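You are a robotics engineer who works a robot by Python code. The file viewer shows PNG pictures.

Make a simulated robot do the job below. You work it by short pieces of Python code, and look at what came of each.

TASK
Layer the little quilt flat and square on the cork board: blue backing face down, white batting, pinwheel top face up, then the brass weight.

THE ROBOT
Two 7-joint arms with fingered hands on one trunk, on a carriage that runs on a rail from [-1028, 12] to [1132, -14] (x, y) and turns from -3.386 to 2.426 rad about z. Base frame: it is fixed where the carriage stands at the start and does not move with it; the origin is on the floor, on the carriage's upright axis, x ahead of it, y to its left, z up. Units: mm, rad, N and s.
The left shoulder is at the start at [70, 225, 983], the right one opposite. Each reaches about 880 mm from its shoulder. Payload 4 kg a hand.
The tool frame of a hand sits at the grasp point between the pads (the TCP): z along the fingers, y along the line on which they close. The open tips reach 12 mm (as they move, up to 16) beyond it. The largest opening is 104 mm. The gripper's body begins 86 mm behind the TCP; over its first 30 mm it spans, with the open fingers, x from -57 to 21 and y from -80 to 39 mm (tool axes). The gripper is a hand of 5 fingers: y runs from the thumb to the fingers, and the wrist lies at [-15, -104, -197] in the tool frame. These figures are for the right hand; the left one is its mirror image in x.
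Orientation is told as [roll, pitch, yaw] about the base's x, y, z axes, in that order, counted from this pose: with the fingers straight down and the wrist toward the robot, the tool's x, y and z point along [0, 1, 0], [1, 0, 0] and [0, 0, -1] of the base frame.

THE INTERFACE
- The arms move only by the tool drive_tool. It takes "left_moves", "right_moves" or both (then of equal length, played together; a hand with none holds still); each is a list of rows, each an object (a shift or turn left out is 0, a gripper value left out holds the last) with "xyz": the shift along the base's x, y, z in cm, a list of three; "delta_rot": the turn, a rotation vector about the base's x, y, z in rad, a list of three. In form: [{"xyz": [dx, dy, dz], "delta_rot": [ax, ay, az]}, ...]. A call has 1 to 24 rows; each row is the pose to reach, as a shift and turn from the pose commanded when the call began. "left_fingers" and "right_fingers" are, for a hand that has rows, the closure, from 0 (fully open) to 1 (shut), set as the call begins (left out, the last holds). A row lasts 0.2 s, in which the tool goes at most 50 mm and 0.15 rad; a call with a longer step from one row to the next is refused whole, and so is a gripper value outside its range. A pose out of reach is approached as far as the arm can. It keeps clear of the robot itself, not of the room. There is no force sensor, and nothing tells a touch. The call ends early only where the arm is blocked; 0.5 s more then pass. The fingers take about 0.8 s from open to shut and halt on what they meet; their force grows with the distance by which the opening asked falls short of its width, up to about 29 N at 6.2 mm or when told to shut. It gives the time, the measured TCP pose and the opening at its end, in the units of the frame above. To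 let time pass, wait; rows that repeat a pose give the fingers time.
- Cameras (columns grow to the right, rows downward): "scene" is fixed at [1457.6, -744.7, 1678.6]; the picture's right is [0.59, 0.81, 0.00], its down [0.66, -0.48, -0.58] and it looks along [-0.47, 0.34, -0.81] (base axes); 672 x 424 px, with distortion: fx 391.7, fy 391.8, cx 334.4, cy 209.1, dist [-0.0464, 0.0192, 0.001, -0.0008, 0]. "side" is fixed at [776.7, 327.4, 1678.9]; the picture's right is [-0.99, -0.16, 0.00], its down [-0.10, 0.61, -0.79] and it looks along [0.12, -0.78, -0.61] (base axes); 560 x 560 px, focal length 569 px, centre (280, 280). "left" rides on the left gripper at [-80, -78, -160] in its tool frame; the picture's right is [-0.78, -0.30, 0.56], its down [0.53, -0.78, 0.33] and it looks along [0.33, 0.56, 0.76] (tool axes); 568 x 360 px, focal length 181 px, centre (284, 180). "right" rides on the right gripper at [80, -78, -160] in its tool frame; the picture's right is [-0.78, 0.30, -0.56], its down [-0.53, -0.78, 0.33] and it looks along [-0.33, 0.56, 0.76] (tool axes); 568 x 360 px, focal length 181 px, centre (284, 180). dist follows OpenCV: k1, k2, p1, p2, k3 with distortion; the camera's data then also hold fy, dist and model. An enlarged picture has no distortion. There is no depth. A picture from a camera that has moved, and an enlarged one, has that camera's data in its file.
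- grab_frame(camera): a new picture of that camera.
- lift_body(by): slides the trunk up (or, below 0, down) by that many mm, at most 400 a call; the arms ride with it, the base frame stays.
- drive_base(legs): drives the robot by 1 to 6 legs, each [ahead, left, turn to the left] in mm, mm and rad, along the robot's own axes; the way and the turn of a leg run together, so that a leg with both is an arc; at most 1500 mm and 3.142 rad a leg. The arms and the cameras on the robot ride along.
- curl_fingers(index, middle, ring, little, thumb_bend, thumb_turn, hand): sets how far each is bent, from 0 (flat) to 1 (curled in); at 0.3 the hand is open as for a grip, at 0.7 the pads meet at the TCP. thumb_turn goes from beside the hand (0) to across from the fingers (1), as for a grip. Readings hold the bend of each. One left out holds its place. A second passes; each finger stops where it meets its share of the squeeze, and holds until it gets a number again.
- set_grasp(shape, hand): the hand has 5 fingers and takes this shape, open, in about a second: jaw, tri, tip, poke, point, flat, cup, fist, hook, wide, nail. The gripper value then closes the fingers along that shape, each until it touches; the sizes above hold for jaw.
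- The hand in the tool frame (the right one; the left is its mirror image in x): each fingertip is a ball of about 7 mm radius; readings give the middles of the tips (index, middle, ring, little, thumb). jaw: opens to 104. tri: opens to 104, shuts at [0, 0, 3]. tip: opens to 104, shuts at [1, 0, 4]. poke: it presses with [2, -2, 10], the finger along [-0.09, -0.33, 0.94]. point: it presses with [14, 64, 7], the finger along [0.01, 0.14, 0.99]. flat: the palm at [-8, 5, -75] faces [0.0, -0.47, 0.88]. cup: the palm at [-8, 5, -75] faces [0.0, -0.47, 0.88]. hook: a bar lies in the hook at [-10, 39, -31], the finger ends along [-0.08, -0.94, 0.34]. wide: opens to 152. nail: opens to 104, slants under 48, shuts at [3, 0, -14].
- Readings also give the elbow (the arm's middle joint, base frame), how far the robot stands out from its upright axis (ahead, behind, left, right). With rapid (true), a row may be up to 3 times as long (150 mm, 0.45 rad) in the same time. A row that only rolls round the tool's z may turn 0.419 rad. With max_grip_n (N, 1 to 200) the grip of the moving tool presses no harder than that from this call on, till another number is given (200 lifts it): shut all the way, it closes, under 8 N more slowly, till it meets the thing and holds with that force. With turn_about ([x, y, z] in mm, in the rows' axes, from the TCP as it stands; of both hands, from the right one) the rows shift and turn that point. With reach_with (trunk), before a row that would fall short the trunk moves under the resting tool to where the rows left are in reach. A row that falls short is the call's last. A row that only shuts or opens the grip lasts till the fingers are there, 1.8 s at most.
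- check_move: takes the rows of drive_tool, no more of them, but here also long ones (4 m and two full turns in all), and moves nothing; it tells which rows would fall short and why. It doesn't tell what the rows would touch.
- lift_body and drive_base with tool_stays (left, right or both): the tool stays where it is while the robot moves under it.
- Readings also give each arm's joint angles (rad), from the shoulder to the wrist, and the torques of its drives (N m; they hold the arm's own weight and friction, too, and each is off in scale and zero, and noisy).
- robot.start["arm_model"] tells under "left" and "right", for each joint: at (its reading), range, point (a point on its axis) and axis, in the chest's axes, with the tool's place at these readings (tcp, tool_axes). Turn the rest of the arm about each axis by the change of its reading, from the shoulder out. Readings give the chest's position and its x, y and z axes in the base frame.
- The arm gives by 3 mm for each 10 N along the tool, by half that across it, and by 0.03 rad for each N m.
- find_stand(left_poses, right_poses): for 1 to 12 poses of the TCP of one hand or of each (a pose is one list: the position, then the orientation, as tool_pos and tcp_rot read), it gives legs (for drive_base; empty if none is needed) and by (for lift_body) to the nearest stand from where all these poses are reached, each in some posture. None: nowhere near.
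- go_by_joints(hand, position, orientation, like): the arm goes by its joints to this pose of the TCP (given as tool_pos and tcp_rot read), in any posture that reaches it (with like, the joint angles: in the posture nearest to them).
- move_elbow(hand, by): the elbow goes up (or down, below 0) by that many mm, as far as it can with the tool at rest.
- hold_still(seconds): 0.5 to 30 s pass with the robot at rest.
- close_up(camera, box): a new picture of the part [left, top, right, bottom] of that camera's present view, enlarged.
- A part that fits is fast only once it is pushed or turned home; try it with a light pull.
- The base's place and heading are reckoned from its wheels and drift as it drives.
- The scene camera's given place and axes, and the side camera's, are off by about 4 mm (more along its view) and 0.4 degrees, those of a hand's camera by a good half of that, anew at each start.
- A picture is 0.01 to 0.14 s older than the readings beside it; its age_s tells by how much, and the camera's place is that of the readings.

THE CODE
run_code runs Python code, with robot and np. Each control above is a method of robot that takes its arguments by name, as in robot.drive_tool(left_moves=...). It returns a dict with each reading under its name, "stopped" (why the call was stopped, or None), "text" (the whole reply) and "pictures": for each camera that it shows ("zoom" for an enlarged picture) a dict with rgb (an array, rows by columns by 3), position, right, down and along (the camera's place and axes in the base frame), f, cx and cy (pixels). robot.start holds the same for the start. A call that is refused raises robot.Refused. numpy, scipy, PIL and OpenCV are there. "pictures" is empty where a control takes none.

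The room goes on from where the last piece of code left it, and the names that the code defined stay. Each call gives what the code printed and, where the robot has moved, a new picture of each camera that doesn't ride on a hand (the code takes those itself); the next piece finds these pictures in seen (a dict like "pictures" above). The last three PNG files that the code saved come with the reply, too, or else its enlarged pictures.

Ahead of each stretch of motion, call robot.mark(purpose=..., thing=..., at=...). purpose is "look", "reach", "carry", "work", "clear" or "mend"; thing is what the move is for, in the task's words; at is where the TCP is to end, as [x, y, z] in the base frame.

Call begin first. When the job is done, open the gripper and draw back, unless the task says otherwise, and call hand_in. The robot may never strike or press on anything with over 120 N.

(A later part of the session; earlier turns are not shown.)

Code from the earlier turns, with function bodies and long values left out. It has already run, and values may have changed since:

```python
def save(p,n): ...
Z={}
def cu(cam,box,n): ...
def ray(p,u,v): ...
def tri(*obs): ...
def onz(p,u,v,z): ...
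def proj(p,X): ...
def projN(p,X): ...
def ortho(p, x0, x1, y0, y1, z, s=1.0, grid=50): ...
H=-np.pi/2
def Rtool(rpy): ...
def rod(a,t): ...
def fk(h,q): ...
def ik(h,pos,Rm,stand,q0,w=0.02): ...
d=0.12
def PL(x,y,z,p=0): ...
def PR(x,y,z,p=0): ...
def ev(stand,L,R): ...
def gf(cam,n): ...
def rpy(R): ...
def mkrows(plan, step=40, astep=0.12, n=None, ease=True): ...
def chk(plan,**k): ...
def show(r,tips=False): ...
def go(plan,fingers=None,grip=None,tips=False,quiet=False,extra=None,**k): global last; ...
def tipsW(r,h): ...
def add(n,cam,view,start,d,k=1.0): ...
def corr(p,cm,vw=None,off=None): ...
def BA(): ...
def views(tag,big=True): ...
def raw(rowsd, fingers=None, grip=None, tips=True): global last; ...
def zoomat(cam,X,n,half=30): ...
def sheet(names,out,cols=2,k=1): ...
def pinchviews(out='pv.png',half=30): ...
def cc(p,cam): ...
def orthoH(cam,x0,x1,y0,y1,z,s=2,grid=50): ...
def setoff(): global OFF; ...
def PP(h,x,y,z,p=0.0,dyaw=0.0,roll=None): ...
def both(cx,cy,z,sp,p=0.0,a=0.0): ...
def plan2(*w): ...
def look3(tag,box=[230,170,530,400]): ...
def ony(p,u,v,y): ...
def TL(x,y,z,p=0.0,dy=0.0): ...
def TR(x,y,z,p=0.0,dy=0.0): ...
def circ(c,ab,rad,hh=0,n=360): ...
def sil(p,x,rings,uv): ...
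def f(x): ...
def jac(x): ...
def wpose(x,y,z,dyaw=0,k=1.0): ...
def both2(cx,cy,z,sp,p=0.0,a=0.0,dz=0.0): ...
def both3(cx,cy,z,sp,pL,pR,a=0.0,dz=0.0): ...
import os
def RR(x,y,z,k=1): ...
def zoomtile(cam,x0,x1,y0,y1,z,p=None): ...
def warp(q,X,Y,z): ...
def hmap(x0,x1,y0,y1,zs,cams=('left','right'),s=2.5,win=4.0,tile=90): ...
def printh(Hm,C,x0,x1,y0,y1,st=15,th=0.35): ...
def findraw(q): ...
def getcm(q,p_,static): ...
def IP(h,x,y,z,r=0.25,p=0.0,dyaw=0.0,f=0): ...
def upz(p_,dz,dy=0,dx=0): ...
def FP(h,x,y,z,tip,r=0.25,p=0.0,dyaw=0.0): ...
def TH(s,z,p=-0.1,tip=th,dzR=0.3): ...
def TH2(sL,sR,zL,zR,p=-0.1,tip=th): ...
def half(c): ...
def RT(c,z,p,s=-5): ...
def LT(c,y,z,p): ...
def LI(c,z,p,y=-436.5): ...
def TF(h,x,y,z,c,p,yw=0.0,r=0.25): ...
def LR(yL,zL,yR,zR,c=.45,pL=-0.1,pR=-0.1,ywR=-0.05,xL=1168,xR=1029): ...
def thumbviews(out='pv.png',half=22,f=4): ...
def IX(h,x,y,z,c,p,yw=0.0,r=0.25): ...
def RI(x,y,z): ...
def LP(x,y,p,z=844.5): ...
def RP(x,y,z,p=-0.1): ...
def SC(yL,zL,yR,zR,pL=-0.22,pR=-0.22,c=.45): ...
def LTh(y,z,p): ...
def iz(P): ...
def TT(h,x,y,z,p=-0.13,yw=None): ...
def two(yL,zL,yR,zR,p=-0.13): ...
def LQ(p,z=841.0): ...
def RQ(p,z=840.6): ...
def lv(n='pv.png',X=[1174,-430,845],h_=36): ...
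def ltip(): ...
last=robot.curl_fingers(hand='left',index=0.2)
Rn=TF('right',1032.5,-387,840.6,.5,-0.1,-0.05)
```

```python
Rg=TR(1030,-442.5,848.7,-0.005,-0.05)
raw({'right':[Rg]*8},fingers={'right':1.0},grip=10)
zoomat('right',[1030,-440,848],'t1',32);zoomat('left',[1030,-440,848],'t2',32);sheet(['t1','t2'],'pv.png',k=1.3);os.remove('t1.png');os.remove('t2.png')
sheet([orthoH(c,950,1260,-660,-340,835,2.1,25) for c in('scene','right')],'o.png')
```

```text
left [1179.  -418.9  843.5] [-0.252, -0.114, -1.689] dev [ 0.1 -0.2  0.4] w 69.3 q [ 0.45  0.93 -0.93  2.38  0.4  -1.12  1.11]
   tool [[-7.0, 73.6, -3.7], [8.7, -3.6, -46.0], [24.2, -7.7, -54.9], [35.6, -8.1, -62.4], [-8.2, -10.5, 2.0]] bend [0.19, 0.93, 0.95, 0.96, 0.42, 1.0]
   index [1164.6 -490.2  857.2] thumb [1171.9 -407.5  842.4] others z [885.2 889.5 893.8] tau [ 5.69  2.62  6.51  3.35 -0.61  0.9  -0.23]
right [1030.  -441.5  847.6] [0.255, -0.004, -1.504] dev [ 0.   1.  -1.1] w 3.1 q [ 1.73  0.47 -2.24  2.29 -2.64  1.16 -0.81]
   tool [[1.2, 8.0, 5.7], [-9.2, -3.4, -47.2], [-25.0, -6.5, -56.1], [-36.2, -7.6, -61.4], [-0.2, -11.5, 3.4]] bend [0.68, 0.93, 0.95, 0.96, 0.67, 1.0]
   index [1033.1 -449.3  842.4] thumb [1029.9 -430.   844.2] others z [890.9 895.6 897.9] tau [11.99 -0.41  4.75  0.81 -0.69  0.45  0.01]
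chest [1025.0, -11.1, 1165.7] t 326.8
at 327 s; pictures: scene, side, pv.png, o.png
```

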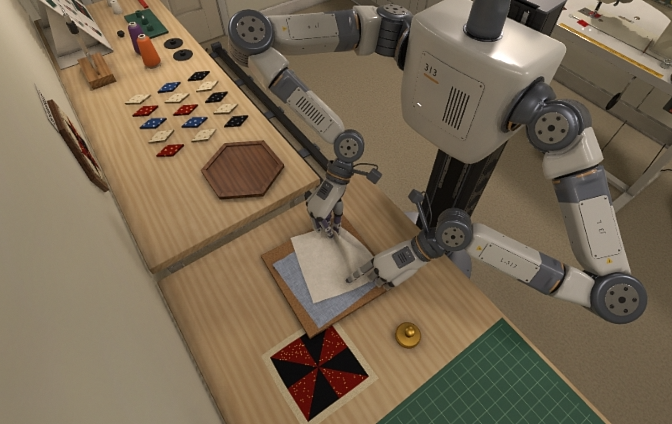

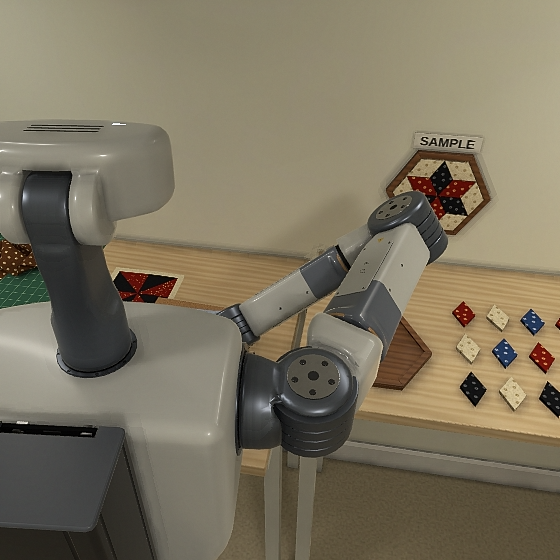

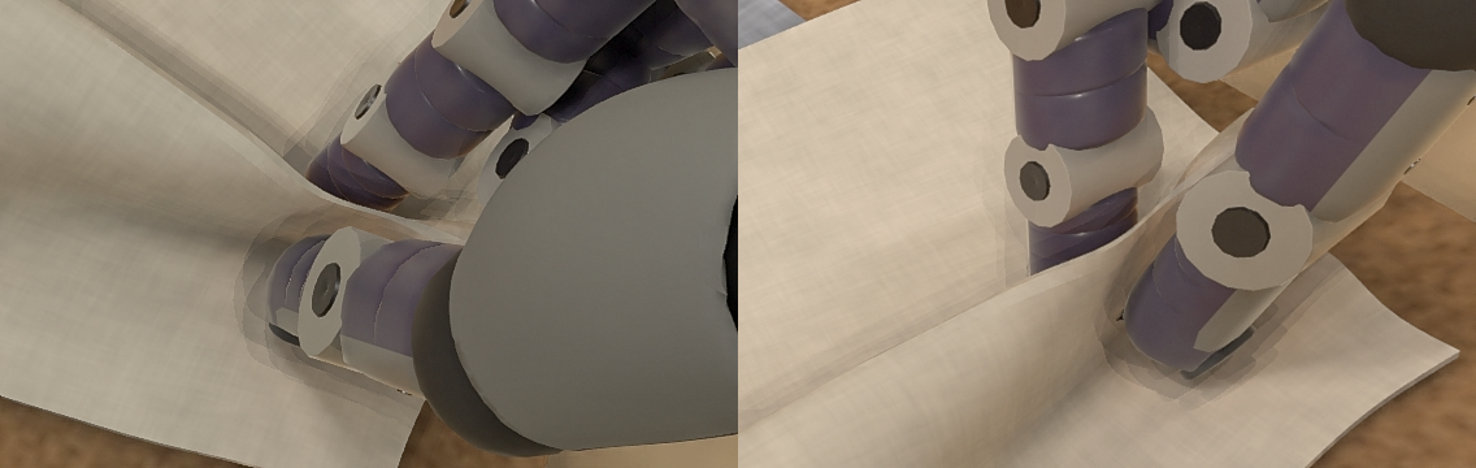

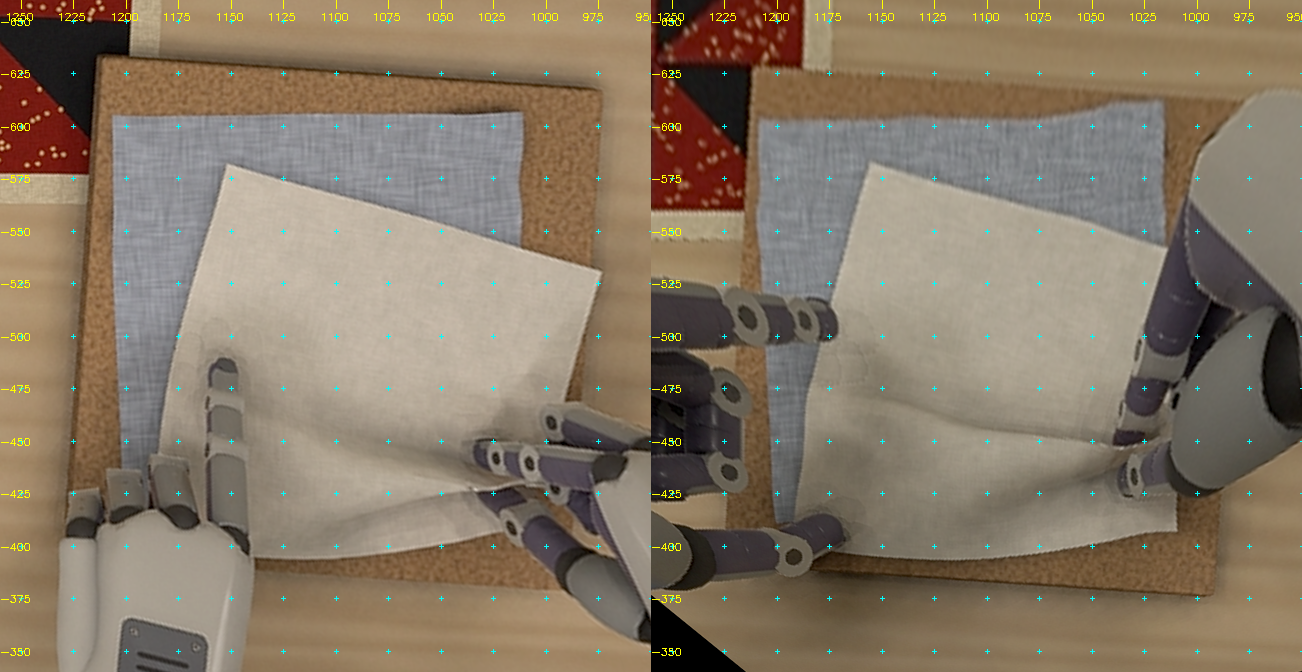

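```python
robot.mark(purpose='mend',thing='white batting',at=[1045,-465,925])
def TLr(x,y,z,r=0.4,p=0.0,dy=0.0): return [x,y,z,-r,p,H-d+dy]
def TRr(x,y,z,r=0.4,p=0.0,dy=0.0): return [x,y,z,r,p,H+d+dy]
pl={'left':[TL(1180,-417,858,-0.11),TLr(1185,-430,885,0.32,-0.05),TLr(1185,-455,905,0.4)],'right':[TR(1030,-443,856,0,-0.05),TRr(1036,-452,888,0.28,0,-0.05),TRr(1046,-462,925,0.3,0,-0.05)]}
c=chk(pl,step=12)
if 'every row is in reach' in c['text']:
    rows_=mkrows(pl,step=12)
    go({'left':pl['left'][:1],'right':pl['right'][:1]},step=8,quiet=True)
    go({'left':pl['left'][1:],'right':pl['right'][1:]},step=12,tips=True,fingers={'left':0.45})
    gf('left','t1');gf('right','t2');sheet(['t1','t2'],'pv.png',k=1.3);os.remove('t1.png');os.remove('t2.png')
    cu('scene',[250,200,430,340],'sc1')
    zoomat('right',[1150,-450,850],'t1',70);zoomat('left',[1120,-450,860],'t2',80);sheet(['t1','t2'],'pv2.png',k=1.3);os.remove('t1.png');os.remove('t2.png')
```

```text
10 rows: every row is in reach
left fingertips at the last pose, as now bent (base frame): [[1171.0, -527.0, 912.0], [1211.0, -455.0, 945.0], [1229.0, -452.0, 947.0], [1243.0, -454.0, 949.0], [1178.0, -443.0, 907.0]]
right fingertips at the last pose, as now bent (base frame): [[1049.0, -467.0, 919.0], [1024.0, -459.0, 966.0], [1005.0, -457.0, 970.0], [993.0, -457.0, 972.0], [1047.0, -451.0, 920.0]]
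left [1184.  -455.4  906.1] [-0.401, 0.001, -1.692] dev [-1.  -0.4  1.1] w 55.7 q [ 0.65  0.94 -0.81  2.27  0.87 -1.15  1.01]
   tool [[0.1, 35.0, 4.2], [8.7, -3.6, -46.0], [24.5, -7.3, -54.8], [36.3, -8.9, -61.6], [-1.2, -37.5, 2.2]] bend [0.48, 0.93, 0.95, 0.96, 0.49, 1.0]
   index [1178.2 -490.   902.2] thumb [1186.6 -417.9  904.6] others z [945.1 947.  948.7] tau [ 7.6   2.7   8.    2.74 -0.45  1.23 -0.22]
right [1046.8 -460.6  924.3] [0.298, -0.003, -1.5] dev [ 0.8  1.4 -0.7] w 0.0 q [ 1.9   0.52 -2.12  2.29 -2.4   1.09 -0.92]
   tool [[8.2, 3.8, 5.8], [-9.1, -3.8, -59.4], [-25.2, -3.9, -65.5], [-36.9, -5.6, -71.0], [1.3, -9.4, 3.5]] bend [0.68, 1.0, 1.0, 1.0, 0.7, 1.0]
   index [1056.6 -463.7  921.2] thumb [1048.4 -451.1  921.3] others z [978.4 979.5 981.3] tau [12.4  -0.94  5.29 -0.72 -0.73  0.35  0.04]
chest [1025.1, -11.4, 1165.7] t 331.0
at 331 s; pictures: scene, side, pv.png, sc1.png, pv2.png
```

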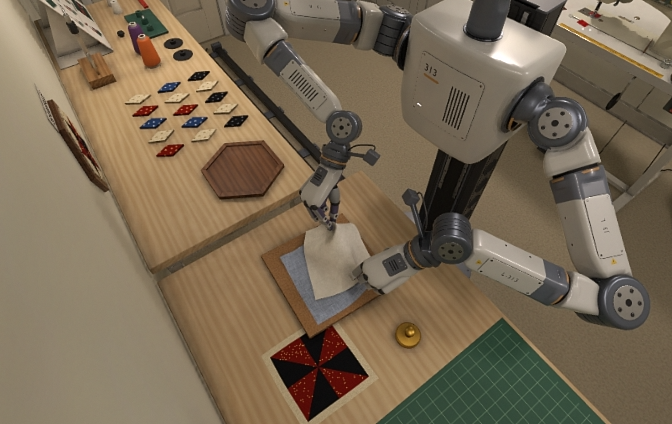

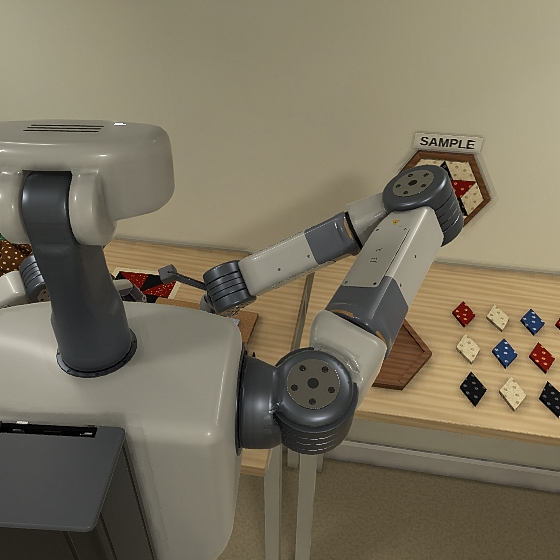

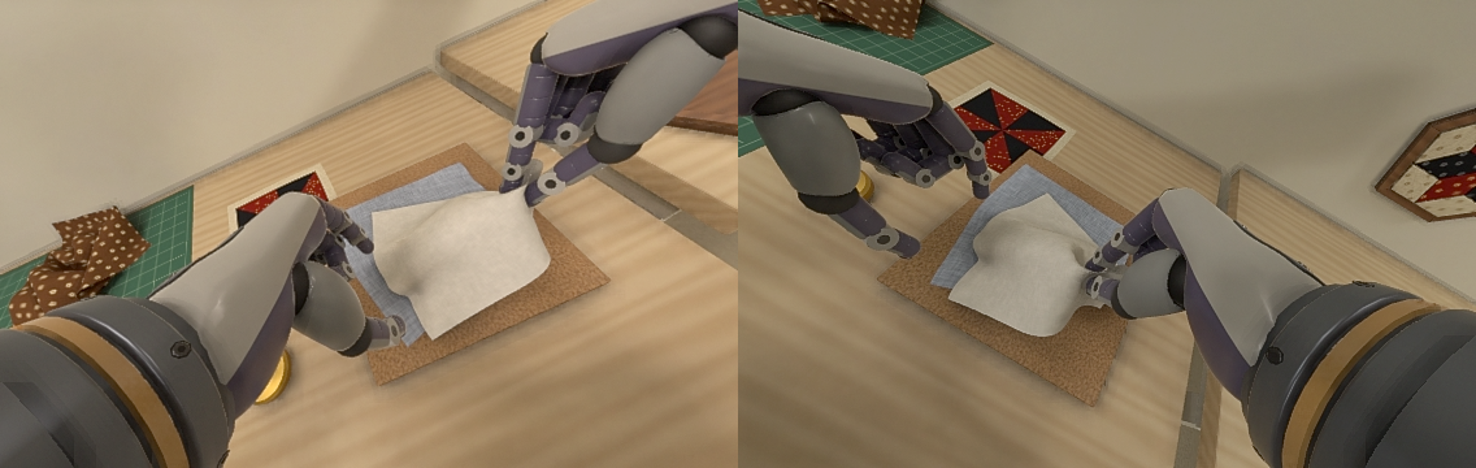

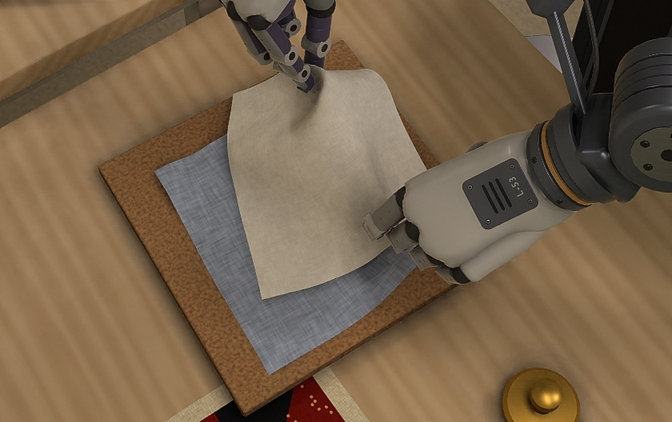

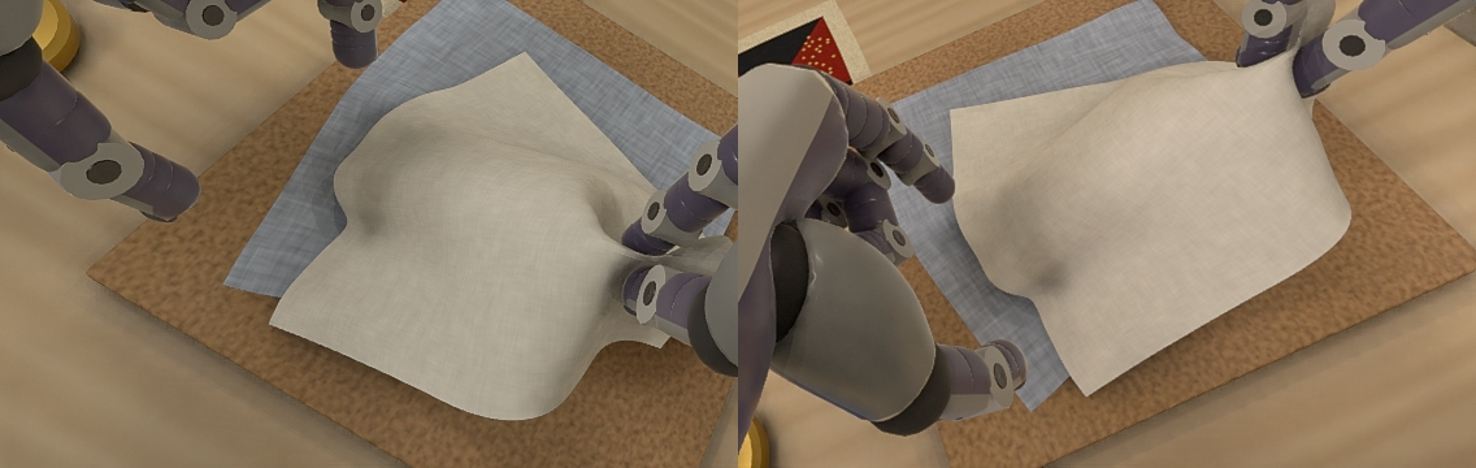

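```python
qa=cc(Z['t1'],'right');qb=cc(Z['t2'],'left')
print('NL',tri((qa,270/1.3,325/1.3),(qb,(1088-738)/1.3,396/1.3)))
print('FL',tri((qa,526/1.3,52/1.3),(qb,(951-738)/1.3,109/1.3)))
print('blueNL',tri((qa,224/1.3,285/1.3),(qb,(1031-738)/1.3,411/1.3)))
def edge3d(qa,pa,qb,pb):
    pb=np.array(pb,float);t_=np.linspace(0,len(pb)-1,400);B=np.stack([np.interp(t_,np.arange(len(pb)),pb[:,i]) for i in(0,1)],1)
    out=[]
    for u,v in pa:
        best=None;o1,d1=ray(qa,u,v)
        for u2,v2 in B:
            o2,d2=ray(qb,u2,v2);n_=np.cross(d1,d2);e_=abs((o2-o1)@n_)/np.linalg.norm(n_)
            if best is None or e_<best[0]: best=(e_,u2,v2)
        out.append(tri((qa,u,v),(qb,best[1],best[2])))
    return out
pa=np.array([(300,339),(340,358),(380,378),(420,397),(470,414),(520,419),(560,407),(585,375),(610,343),(660,347)])/1.3
pb=(np.array([(1088,396),(1150,358),(1220,317),(1290,277),(1330,251),(1350,225),(1347,200),(1320,140)])-[738,0])/1.3
for e_ in edge3d(qa,pa,qb,pb): print(e_)
Hm,CF=hmap(1060,1200,-520,-370,np.arange(828,925,1.0),win=3.0,tile=70)
printh(Hm,CF,1060,1200,-520,-370,8,th=0.4)
```

```text
NL (array([1162.9, -405. ,  835. ]), [0.5, 0.5])
FL (array([1149.4, -572.6,  837.8]), [0.1, 0.1])
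blueNL (array([1187.3, -410.6,  832.1]), [0.4, 0.4])
(array([1113.7, -393.5,  957. ]), [0.0, 0.0])
(array([1108.2, -395.1,  942.9]), [0.0, 0.0])
(array([1131.6, -413.7,  757.4]), [0.0, 0.0])
(array([1125. , -427.2,  628.2]), [0.0, 0.0])
(array([1078.2, -400.6,  906.6]), [0.0, 0.0])
(array([1064.9, -405.7,  902.1]), [0.0, 0.0])
(array([1055.4, -414.5,  896.4]), [0.0, 0.0])
(array([1053. , -425.4,  900.8]), [0.1, 0.1])
(array([1050.3, -435.3,  903. ]), [1.8, 1.8])
(array([1030.4, -446.6,  877.1]), [5.1, 5.1])
     1195 1187 1179 1171 1163 1155 1147 1139 1131 1123 1115 1107 1099 1091 1083 1075 1067
-515  8.0 11.0    . 17.0 17.0    . 13.0 22.0    .    .    .  1.0    .    .    .    .    .
-507  9.0 11.0 18.0 18.0 22.0    . 28.0 29.0 62.0    . 36.0 43.0 44.0 82.0 77.0 72.0 67.0
-499  5.0 -2.0 19.0 19.0  8.0    . 35.0 44.0    .    . 45.0 51.0 86.0 80.0 76.0 66.0 65.0
-491  4.0 -2.0 20.0 20.0 77.0 37.0 44.0 47.0 49.0    .    . 42.0 13.0    . 70.0 69.0    .
-483  4.0 73.0 20.0 20.0 14.0 39.0 47.0  6.0 58.0 61.0 13.0    .    .    .    .    . 32.0
-475  4.0 -2.0 20.0 20.0    . 41.0 49.0 37.0 59.0 66.0 69.0 77.0    . 84.0 74.0    .    .
-467  3.0    . 20.0 21.0 63.0    . 48.0 80.0  4.0  3.0    .    .    . 60.0    .    .    .
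-459  3.0  4.0 18.0 15.0 10.0 38.0 44.0 43.0    .    . 72.0    . 84.0    . 53.0    . 60.0
-451  3.0  4.0 14.0 10.0  8.0 11.0 22.0    .    . 59.0 90.0 74.0 81.0 63.0 91.0    . 70.0
-443  4.0    . 76.0  8.0  8.0 12.0 19.0 27.0 14.0 94.0    . 72.0 73.0 87.0 92.0    .    .
-435    .    . 28.0  7.0  8.0 13.0 20.0 24.0 32.0    . 42.0    . 16.0 80.0 85.0 -2.0 90.0
-427    . 72.0 29.0  8.0  9.0 36.0 19.0    . 31.0 55.0 29.0    . 57.0 58.0    . 87.0 84.0
-419 44.0  3.0  5.0  8.0  8.0    . 19.0    .    . 35.0 41.0 -1.0 57.0 65.0    . 14.0    .
-411  2.0  3.0 14.0 11.0  7.0 10.0 19.0 22.0 28.0 30.0 36.0 20.0 13.0 12.0 29.0 72.0 71.0
-403  2.0  2.0  2.0  3.0  5.0 17.0 36.0 56.0 73.0 89.0 86.0 83.0 28.0 94.0 82.0 75.0 73.0
-395  3.0  2.0    .  3.0  3.0  4.0 49.0 69.0 84.0 92.0 93.0 93.0  4.0 93.0 85.0 76.0    .
-387    .    .    .    .    .    .    .    .    .    .    .    .    .    .    .    .    .
-379 -2.0 -2.0 -1.0  8.0  6.0 20.0 -2.0    .    . -2.0    .    .    .    .    .    .    .
-371    . -2.0  6.0 -2.0  1.0 11.0    .    .  8.0    . 21.0  8.0 18.0 38.0 31.0 20.0 47.0
at 331 s; pictures: 1073_zoom.png, 1074_zoom.png, 1075_zoom.png
```

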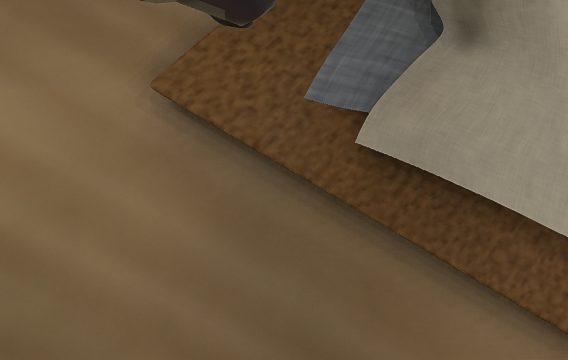

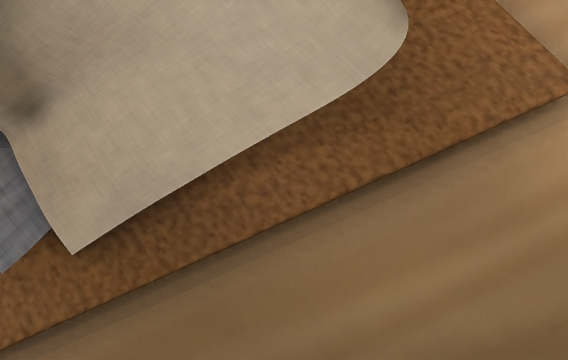

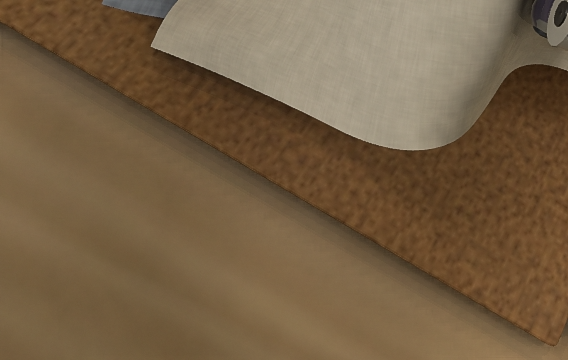

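```python
robot.mark(purpose='reach',thing='white batting',at=[1135,-400,846])
last=robot.curl_fingers(hand='left',index=0.0,thumb_bend=0.67)
tl=np.array([-2.3,-12,3.0])
def LU(x,y,z,p=-0.2,r=0.42,yw=0.1): return FP('left',x,y,z,tl,r,p,yw)
pl={'left':[LU(1165,-400,885,-0.08),LU(1140,-386,858,-0.18),LU(1130,-388,843)]}
c=chk(pl,step=14)
if 'every row is in reach' in c['text']:
    go(pl,step=14,tips=True)
    zoomat('right',[1135,-410,850],'t1',45);zoomat('left',[1130,-410,850],'t2',50);sheet(['t1','t2'],'pv2.png',k=1.3);os.remove('t1.png');os.remove('t2.png')
    gf('left','t1');gf('right','t2');sheet(['t1','t2'],'pv.png',k=1.3);os.remove('t1.png');os.remove('t2.png')
```

```text
10 rows: every row is in reach
left fingertips at the last pose, as now bent (base frame): [[1124.0, -459.0, 862.0], [1161.0, -389.0, 885.0], [1179.0, -386.0, 885.0], [1191.0, -385.0, 886.0], [1130.0, -389.0, 845.0]]
left [1133.7 -398.6  846.5] [-0.421, -0.198, -1.595] dev [ 0.3  1.2 -0.3] w 93.3 q [ 0.28  0.84 -0.93  2.43  0.13 -1.06  1.28]
   tool [[-12.2, 96.7, -24.9], [8.7, -3.6, -46.0], [24.5, -7.3, -54.8], [36.3, -8.9, -61.6], [-3.8, -9.5, 0.9]] bend [0.0, 0.93, 0.95, 0.96, 0.69, 0.97]
   index [1130.6 -487.9  892.7] thumb [1130.1 -389.1  845.3] others z [883.5 884.3 885.3] tau [ 4.39  2.37  6.29  5.15 -0.67  1.13 -0.2 ]
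right [1046.8 -460.6  924.3] [0.298, -0.005, -1.5] dev [ 0.8  1.4 -0.7] w 0.0 q [ 1.89  0.51 -2.12  2.29 -2.41  1.09 -0.92]
   tool [[8.2, 3.8, 5.8], [-9.1, -3.8, -59.4], [-25.2, -3.9, -65.5], [-36.9, -5.6, -71.0], [1.3, -9.4, 3.5]] bend [0.68, 1.0, 1.0, 1.0, 0.7, 1.0]
   index [1056.6 -463.7  921.2] thumb [1048.4 -451.1  921.3] others z [978.4 979.5 981.3] tau [12.09 -0.83  5.3  -0.47 -0.75  0.31 -0.02]
chest [1025.4, -11.9, 1168.5] t 335.1
at 335 s; pictures: scene, side, pv2.png, pv.png
```

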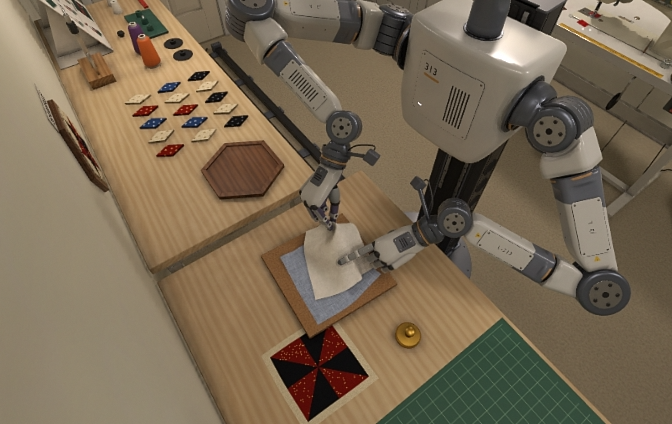

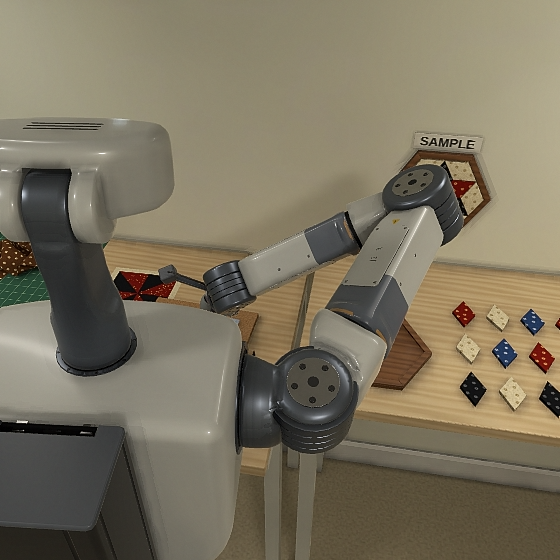

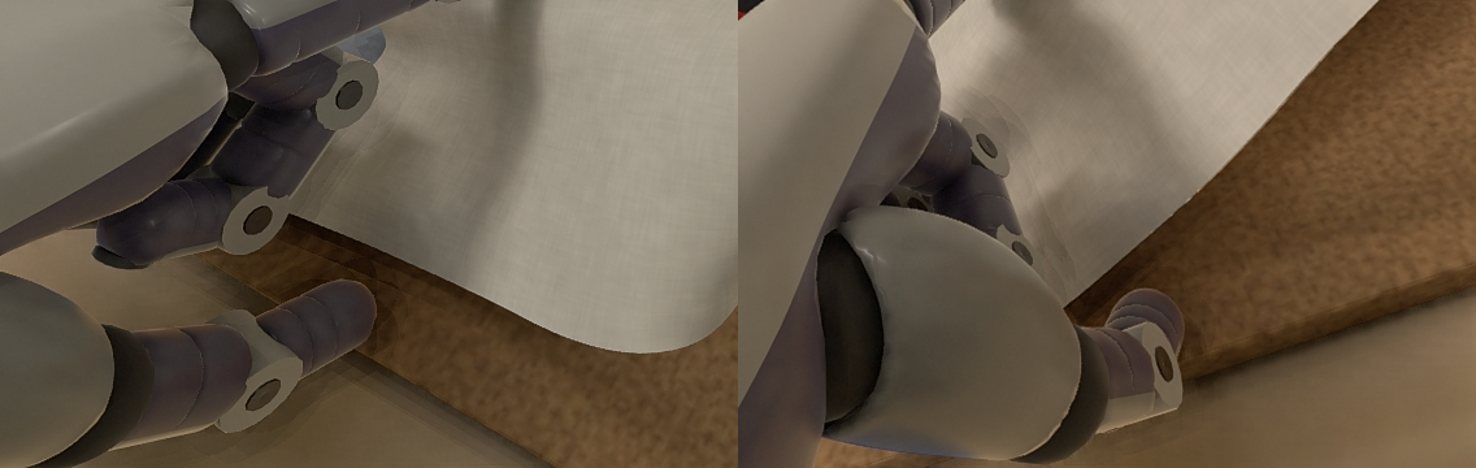

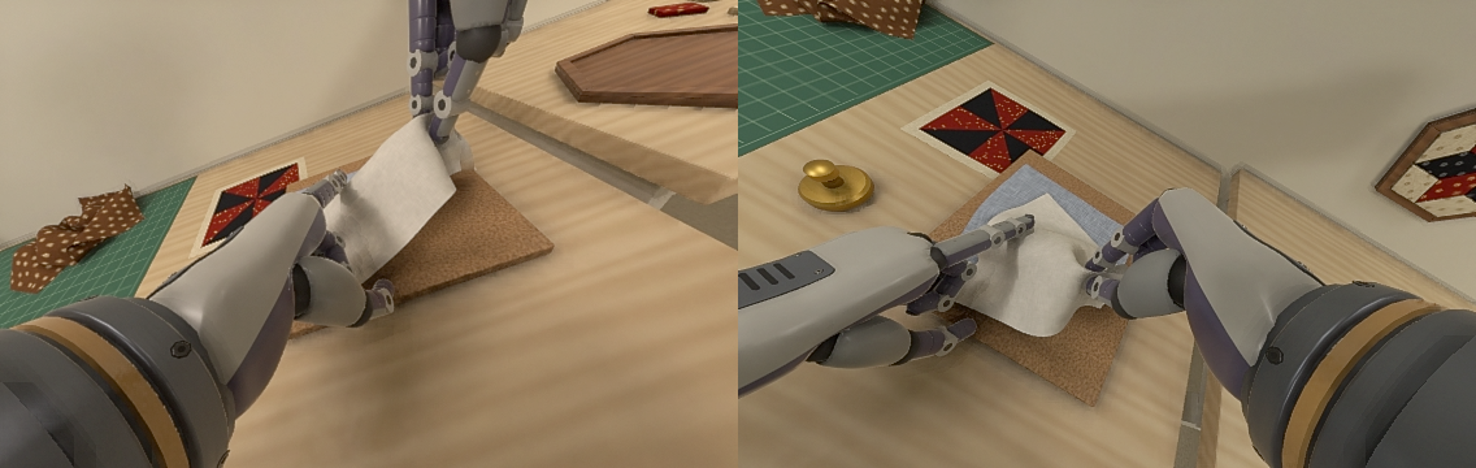

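```python
tl=np.array([-3.3,-10.5,1.8])
raw({'left':[LU(1129,-396,843),LU(1129,-405,842.5),LU(1130,-413,842.7),LU(1132,-420,845),LU(1136,-426,851),LU(1139,-431,859),LU(1141,-435,868)]})
zoomat('right',[1138,-435,870],'t1',45);zoomat('left',[1135,-435,870],'t2',50);sheet(['t1','t2'],'pv2.png',k=1.3);os.remove('t1.png');os.remove('t2.png')
cu('scene',[250,200,430,340],'sc1')
```

```text
left [1144.2 -445.5  870.3] [-0.421, -0.198, -1.595] dev [-0.6  0.1  0.2] w 99.3 q [ 0.43  0.84 -0.89  2.35  0.31 -1.06  1.23]
   tool [[-11.6, 99.6, -27.9], [8.7, -3.6, -46.0], [24.5, -7.3, -54.8], [36.3, -8.9, -61.6], [-3.1, -10.8, 1.6]] bend [0.0, 0.93, 0.95, 0.96, 0.38, 0.96]
   index [1142.8 -537.2  919.5] thumb [1141.  -434.9  868. ] others z [907.3 908.1 909.1] tau [ 5.98  2.23  7.09  4.35 -0.75  1.06 -0.18]
right [1046.8 -460.5  924.3] [0.298, -0.005, -1.5] dev [ 0.8  1.5 -0.7] w 0.0 q [ 1.89  0.51 -2.12  2.29 -2.41  1.09 -0.92]
   tool [[8.2, 3.8, 5.8], [-9.1, -3.8, -59.4], [-25.2, -3.9, -65.5], [-36.9, -5.6, -71.0], [1.3, -9.4, 3.5]] bend [0.68, 1.0, 1.0, 1.0, 0.7, 1.0]
   index [1056.6 -463.6  921.2] thumb [1048.4 -451.   921.3] others z [978.4 979.5 981.3] tau [12.06 -0.28  5.31 -0.56 -0.74  0.24 -0.03]
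chest [1025.4, -11.8, 1169.0] t 337.2
at 338 s; pictures: scene, side, pv2.png, sc1.png
```

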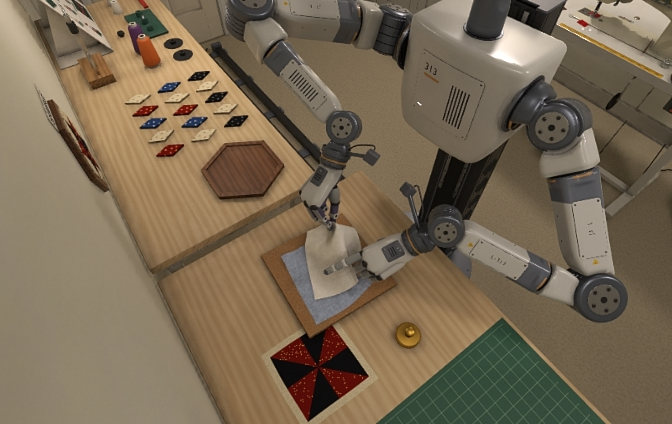

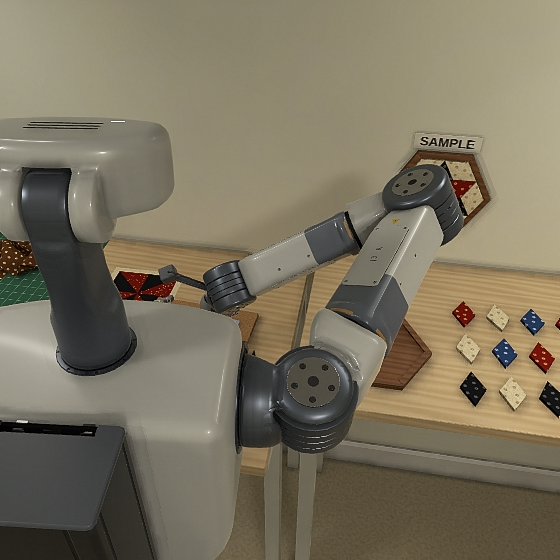

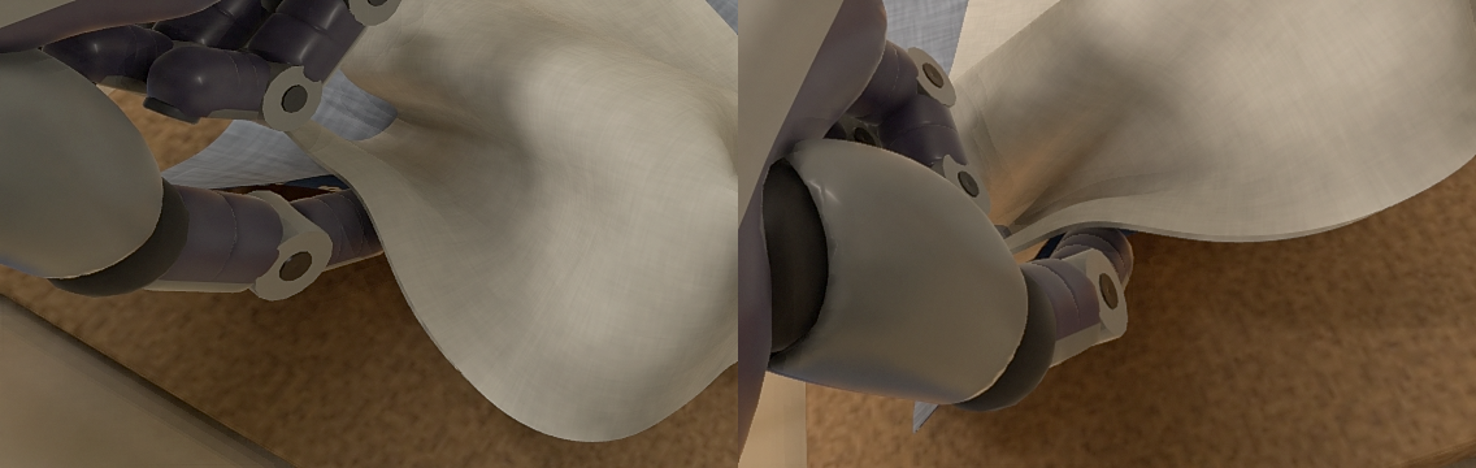

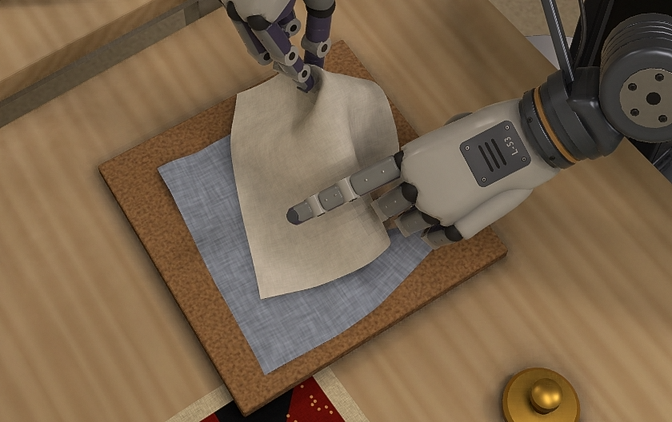

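```python
Hm,CF=hmap(1090,1190,-530,-420,np.arange(830,930,1.0),win=2.5,tile=55)
printh(Hm,CF,1090,1190,-530,-420,7,th=0.45)
zoomat('right',[1138,-470,870],'t1',55);zoomat('left',[1135,-470,870],'t2',55);sheet(['t1','t2'],'pv2.png',k=1.3);os.remove('t1.png');os.remove('t2.png')
c=chk({'left':[LU(1141,-435,868,-0.3),LU(1141,-435,868,-0.42)]})
```

```text
1185 1178 1171 1164 1157 1150 1143 1136 1129 1122 1115 1108 1101 1094
-525 45.0 49.0 54.0 21.0 25.0    .    .  3.0    . 32.0 54.0 52.0 50.0 48.0
-518    . 54.0 55.0    . 32.0 37.0    .    .    . 22.0    .    .    .    .
-511  3.0    . 61.0  7.0 39.0 43.0    . 69.0 28.0 30.0    .    .    .    .
-504    .  7.0 70.0    . 56.0 51.0    .  0.0    .    .    .    .    .    .
-497    .    . 77.0 74.0    . 62.0 16.0 55.0 11.0    .    .    . 70.0    .
-490 58.0 33.0 82.0 82.0    .    . 70.0 57.0 60.0 63.0 72.0 73.0    . 74.0
-483 47.0 34.0 18.0 86.0    . 54.0    . 13.0 65.0 66.0 74.0 59.0    . 73.0
-476 99.0    . 62.0 80.0  6.0 56.0 57.0 41.0 69.0  0.0 74.0    . 65.0 78.0
-469    . 28.0    . 40.0 41.0 15.0 27.0 33.0 37.0 63.0 11.0 58.0    .    .
-462    . 36.0    . 61.0 61.0 15.0 69.0 35.0 36.0 63.0 49.0    . 33.0    .
-455    .    .    .    . 59.0    . 12.0 38.0    . 35.0 83.0 44.0 54.0 70.0
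-448    . 69.0 59.0    . 50.0 61.0 42.0 43.0 43.0 40.0 41.0 84.0 73.0 61.0
-441 99.0 93.0 60.0 68.0 85.0 49.0 51.0 64.0 73.0 98.0 46.0 47.0    . 49.0
-434 41.0  0.0    .    .  9.0 15.0 51.0 52.0 51.0 50.0 48.0 49.0 53.0 83.0
-427    .    . 95.0    . 81.0 58.0  1.0 33.0 52.0 52.0 51.0 51.0 99.0 62.0
3 rows: every row is in reach
left fingertips at the last pose, as now bent (base frame): [[1143.0, -522.0, 939.0], [1172.0, -426.0, 907.0], [1190.0, -423.0, 907.0], [1203.0, -422.0, 907.0], [1142.0, -435.0, 869.0]]
at 338 s; pictures: scene, side, pv2.png
```

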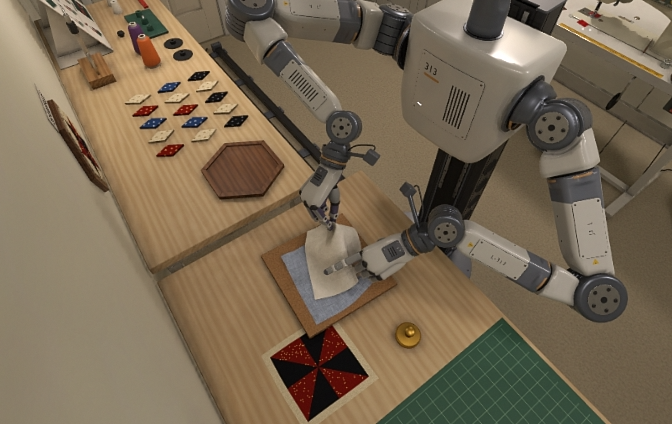

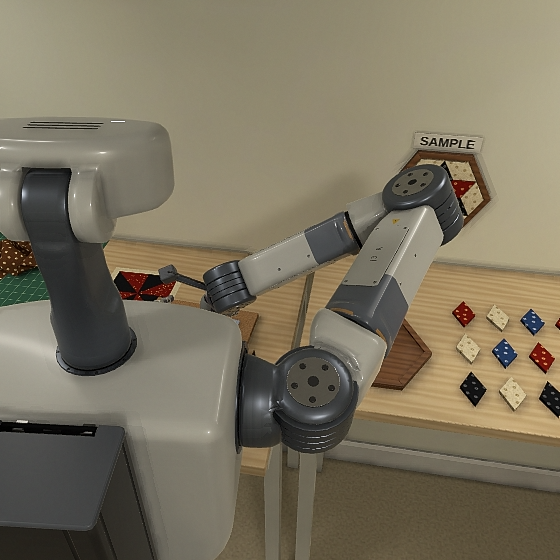

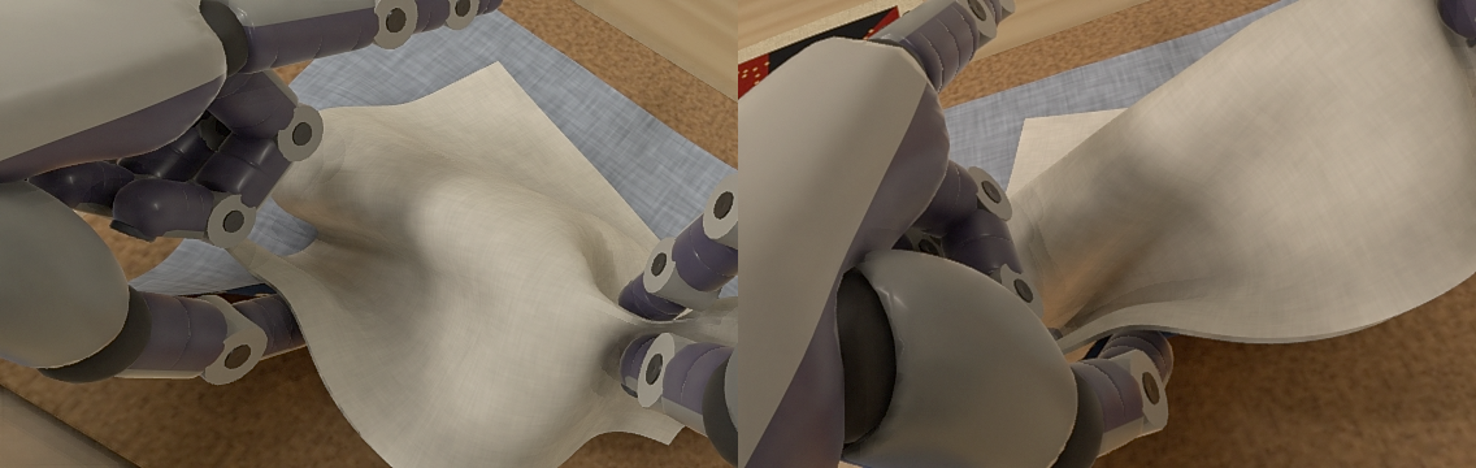

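```python
raw({'left':[LU(1141.5,-436,872,-0.27),LU(1142,-437,877,-0.35),LU(1142,-438,882,-0.42)]})
zoomat('right',[1138,-460,880],'t1',50);zoomat('left',[1135,-460,880],'t2',50);sheet(['t1','t2'],'pv2.png',k=1.3);os.remove('t1.png');os.remove('t2.png')
Hm,CF=hmap(1110,1170,-520,-420,np.arange(850,925,1.0),win=2.5,tile=55)
printh(Hm,CF,1110,1170,-520,-420,6,th=0.45)
```

```text
left [1145.2 -448.2  886. ] [-0.421, -0.416, -1.595] dev [-0.7 -0.4 -0.3] w 97.3 q [ 0.3   0.87 -0.87  2.4   0.01 -0.92  1.29]
   tool [[-11.9, 97.5, -25.7], [8.7, -3.6, -46.0], [24.5, -7.3, -54.8], [36.3, -8.9, -61.6], [-3.3, -11.9, 0.7]] bend [0.0, 0.93, 0.95, 0.96, 0.45, 0.98]
   index [1143.  -525.9  951.3] thumb [1142.2 -437.   881.8] others z [919.7 919.6 920.3] tau [ 4.9   2.72  7.    5.04 -0.75  1.19 -0.18]
right [1046.9 -460.5  924.3] [0.298, -0.003, -1.5] dev [ 0.9  1.5 -0.7] w 0.0 q [ 1.9   0.52 -2.12  2.29 -2.4   1.09 -0.92]
   tool [[8.2, 3.8, 5.8], [-9.1, -3.8, -59.4], [-25.2, -3.9, -65.5], [-36.9, -5.6, -71.0], [0.7, -8.5, 3.0]] bend [0.68, 1.0, 1.0, 1.0, 0.7, 1.0]
   index [1056.7 -463.6  921.2] thumb [1047.8 -451.9  921.6] others z [978.4 979.5 981.3] tau [12.29 -0.54  5.27 -0.56 -0.74  0.34  0.02]
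chest [1025.4, -12.4, 1167.6] t 339.1
     1165 1159 1153 1147 1141 1135 1129 1123 1117 1111
-515    . 32.0 32.0    .    .    . 24.0 54.0 24.0 27.0
-509    . 73.0    .    .    . 28.0 26.0 35.0 36.0 66.0
-503    .    .    . 46.0    .    .    . 49.0    .    .
-497 43.0    .    .    . 59.0    . 37.0 50.0 53.0    .
-491 34.0    .    .    .    .    . 40.0 54.0 67.0    .
-485 49.0 88.0 77.0    .    . 75.0 37.0 76.0 77.0    .
-479    . 69.0 69.0 57.0 33.0 88.0 45.0 27.0 27.0 65.0
-473 73.0 73.0 50.0 53.0 60.0    . 65.0 72.0 76.0 75.0
-467    . 71.0    . 54.0 58.0 43.0    . 60.0 63.0    .
-461    . 70.0 74.0 51.0 74.0 63.0 61.0 62.0 55.0 48.0
-455 79.0 54.0 55.0 57.0 75.0 62.0 37.0 82.0 40.0 75.0
-449    . 79.0 68.0 87.0 57.0 57.0 56.0 84.0 29.0 47.0
-443 81.0 81.0 46.0 87.0 88.0 71.0    . 76.0 75.0 49.0
-437 82.0    . 40.0 88.0 86.0 63.0 93.0 91.0 90.0 52.0
-431    .    . 41.0 86.0 34.0 72.0 62.0 62.0 61.0    .
-425 46.0    .    . 68.0 81.0 80.0 93.0 62.0 61.0 60.0
at 340 s; pictures: scene, side, pv2.png
```

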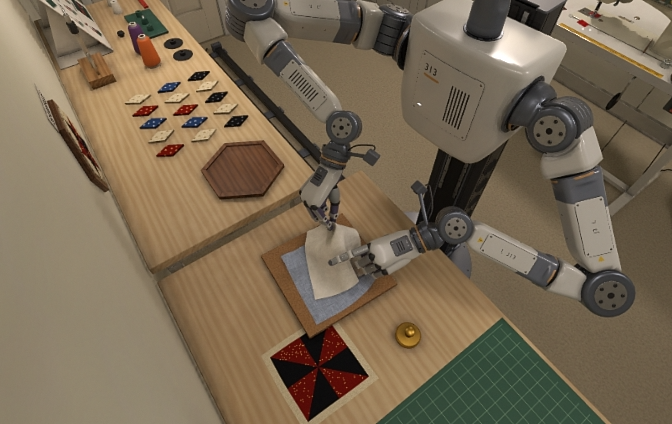

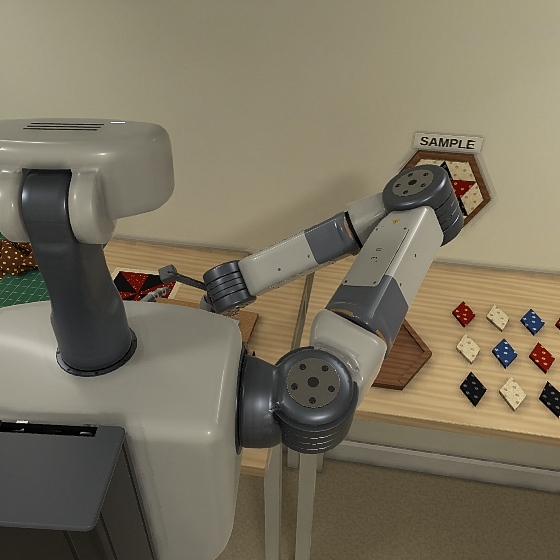

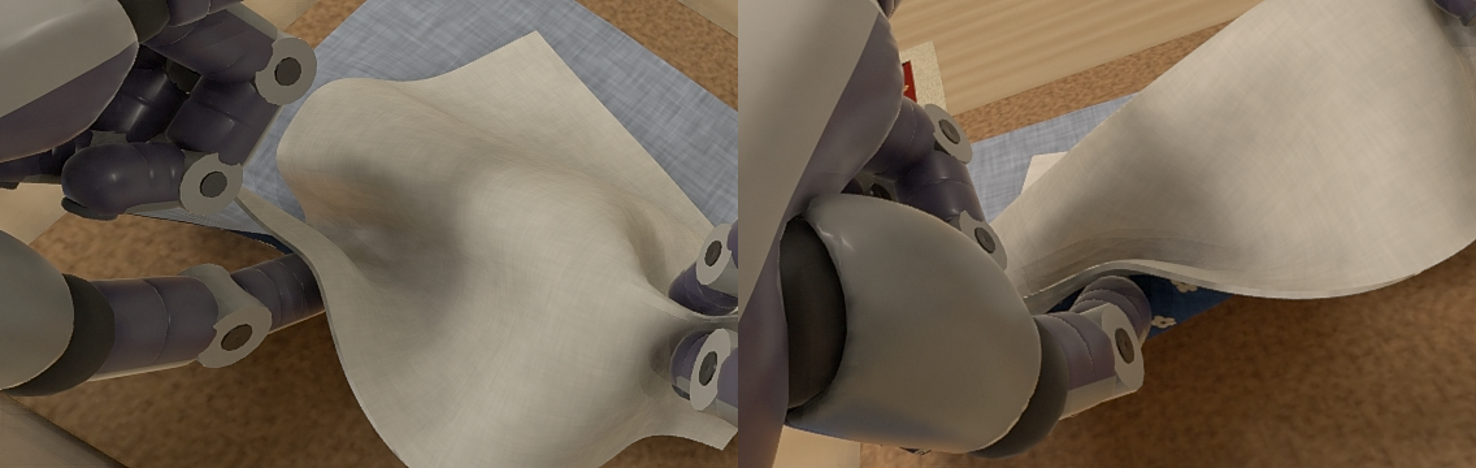

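```python
zoomat('left',[1135,-440,880],'t1',22);zoomat('right',[1142,-440,882],'t2',22);zoomat('left',[1060,-455,890],'t3',50);zoomat('right',[1040,-460,900],'t4',50)
sheet(['t1','t2','t3','t4'],'pv2.png',k=1.3)
for n in('t1','t2','t3','t4'): os.remove(n+'.png')
gf('left','t1');gf('right','t2');sheet(['t1','t2'],'pv.png',k=1.3);os.remove('t1.png');os.remove('t2.png')
cu('scene',[250,200,430,340],'sc1')
```

```text
at 340 s; pictures: pv2.png, pv.png, sc1.png
```

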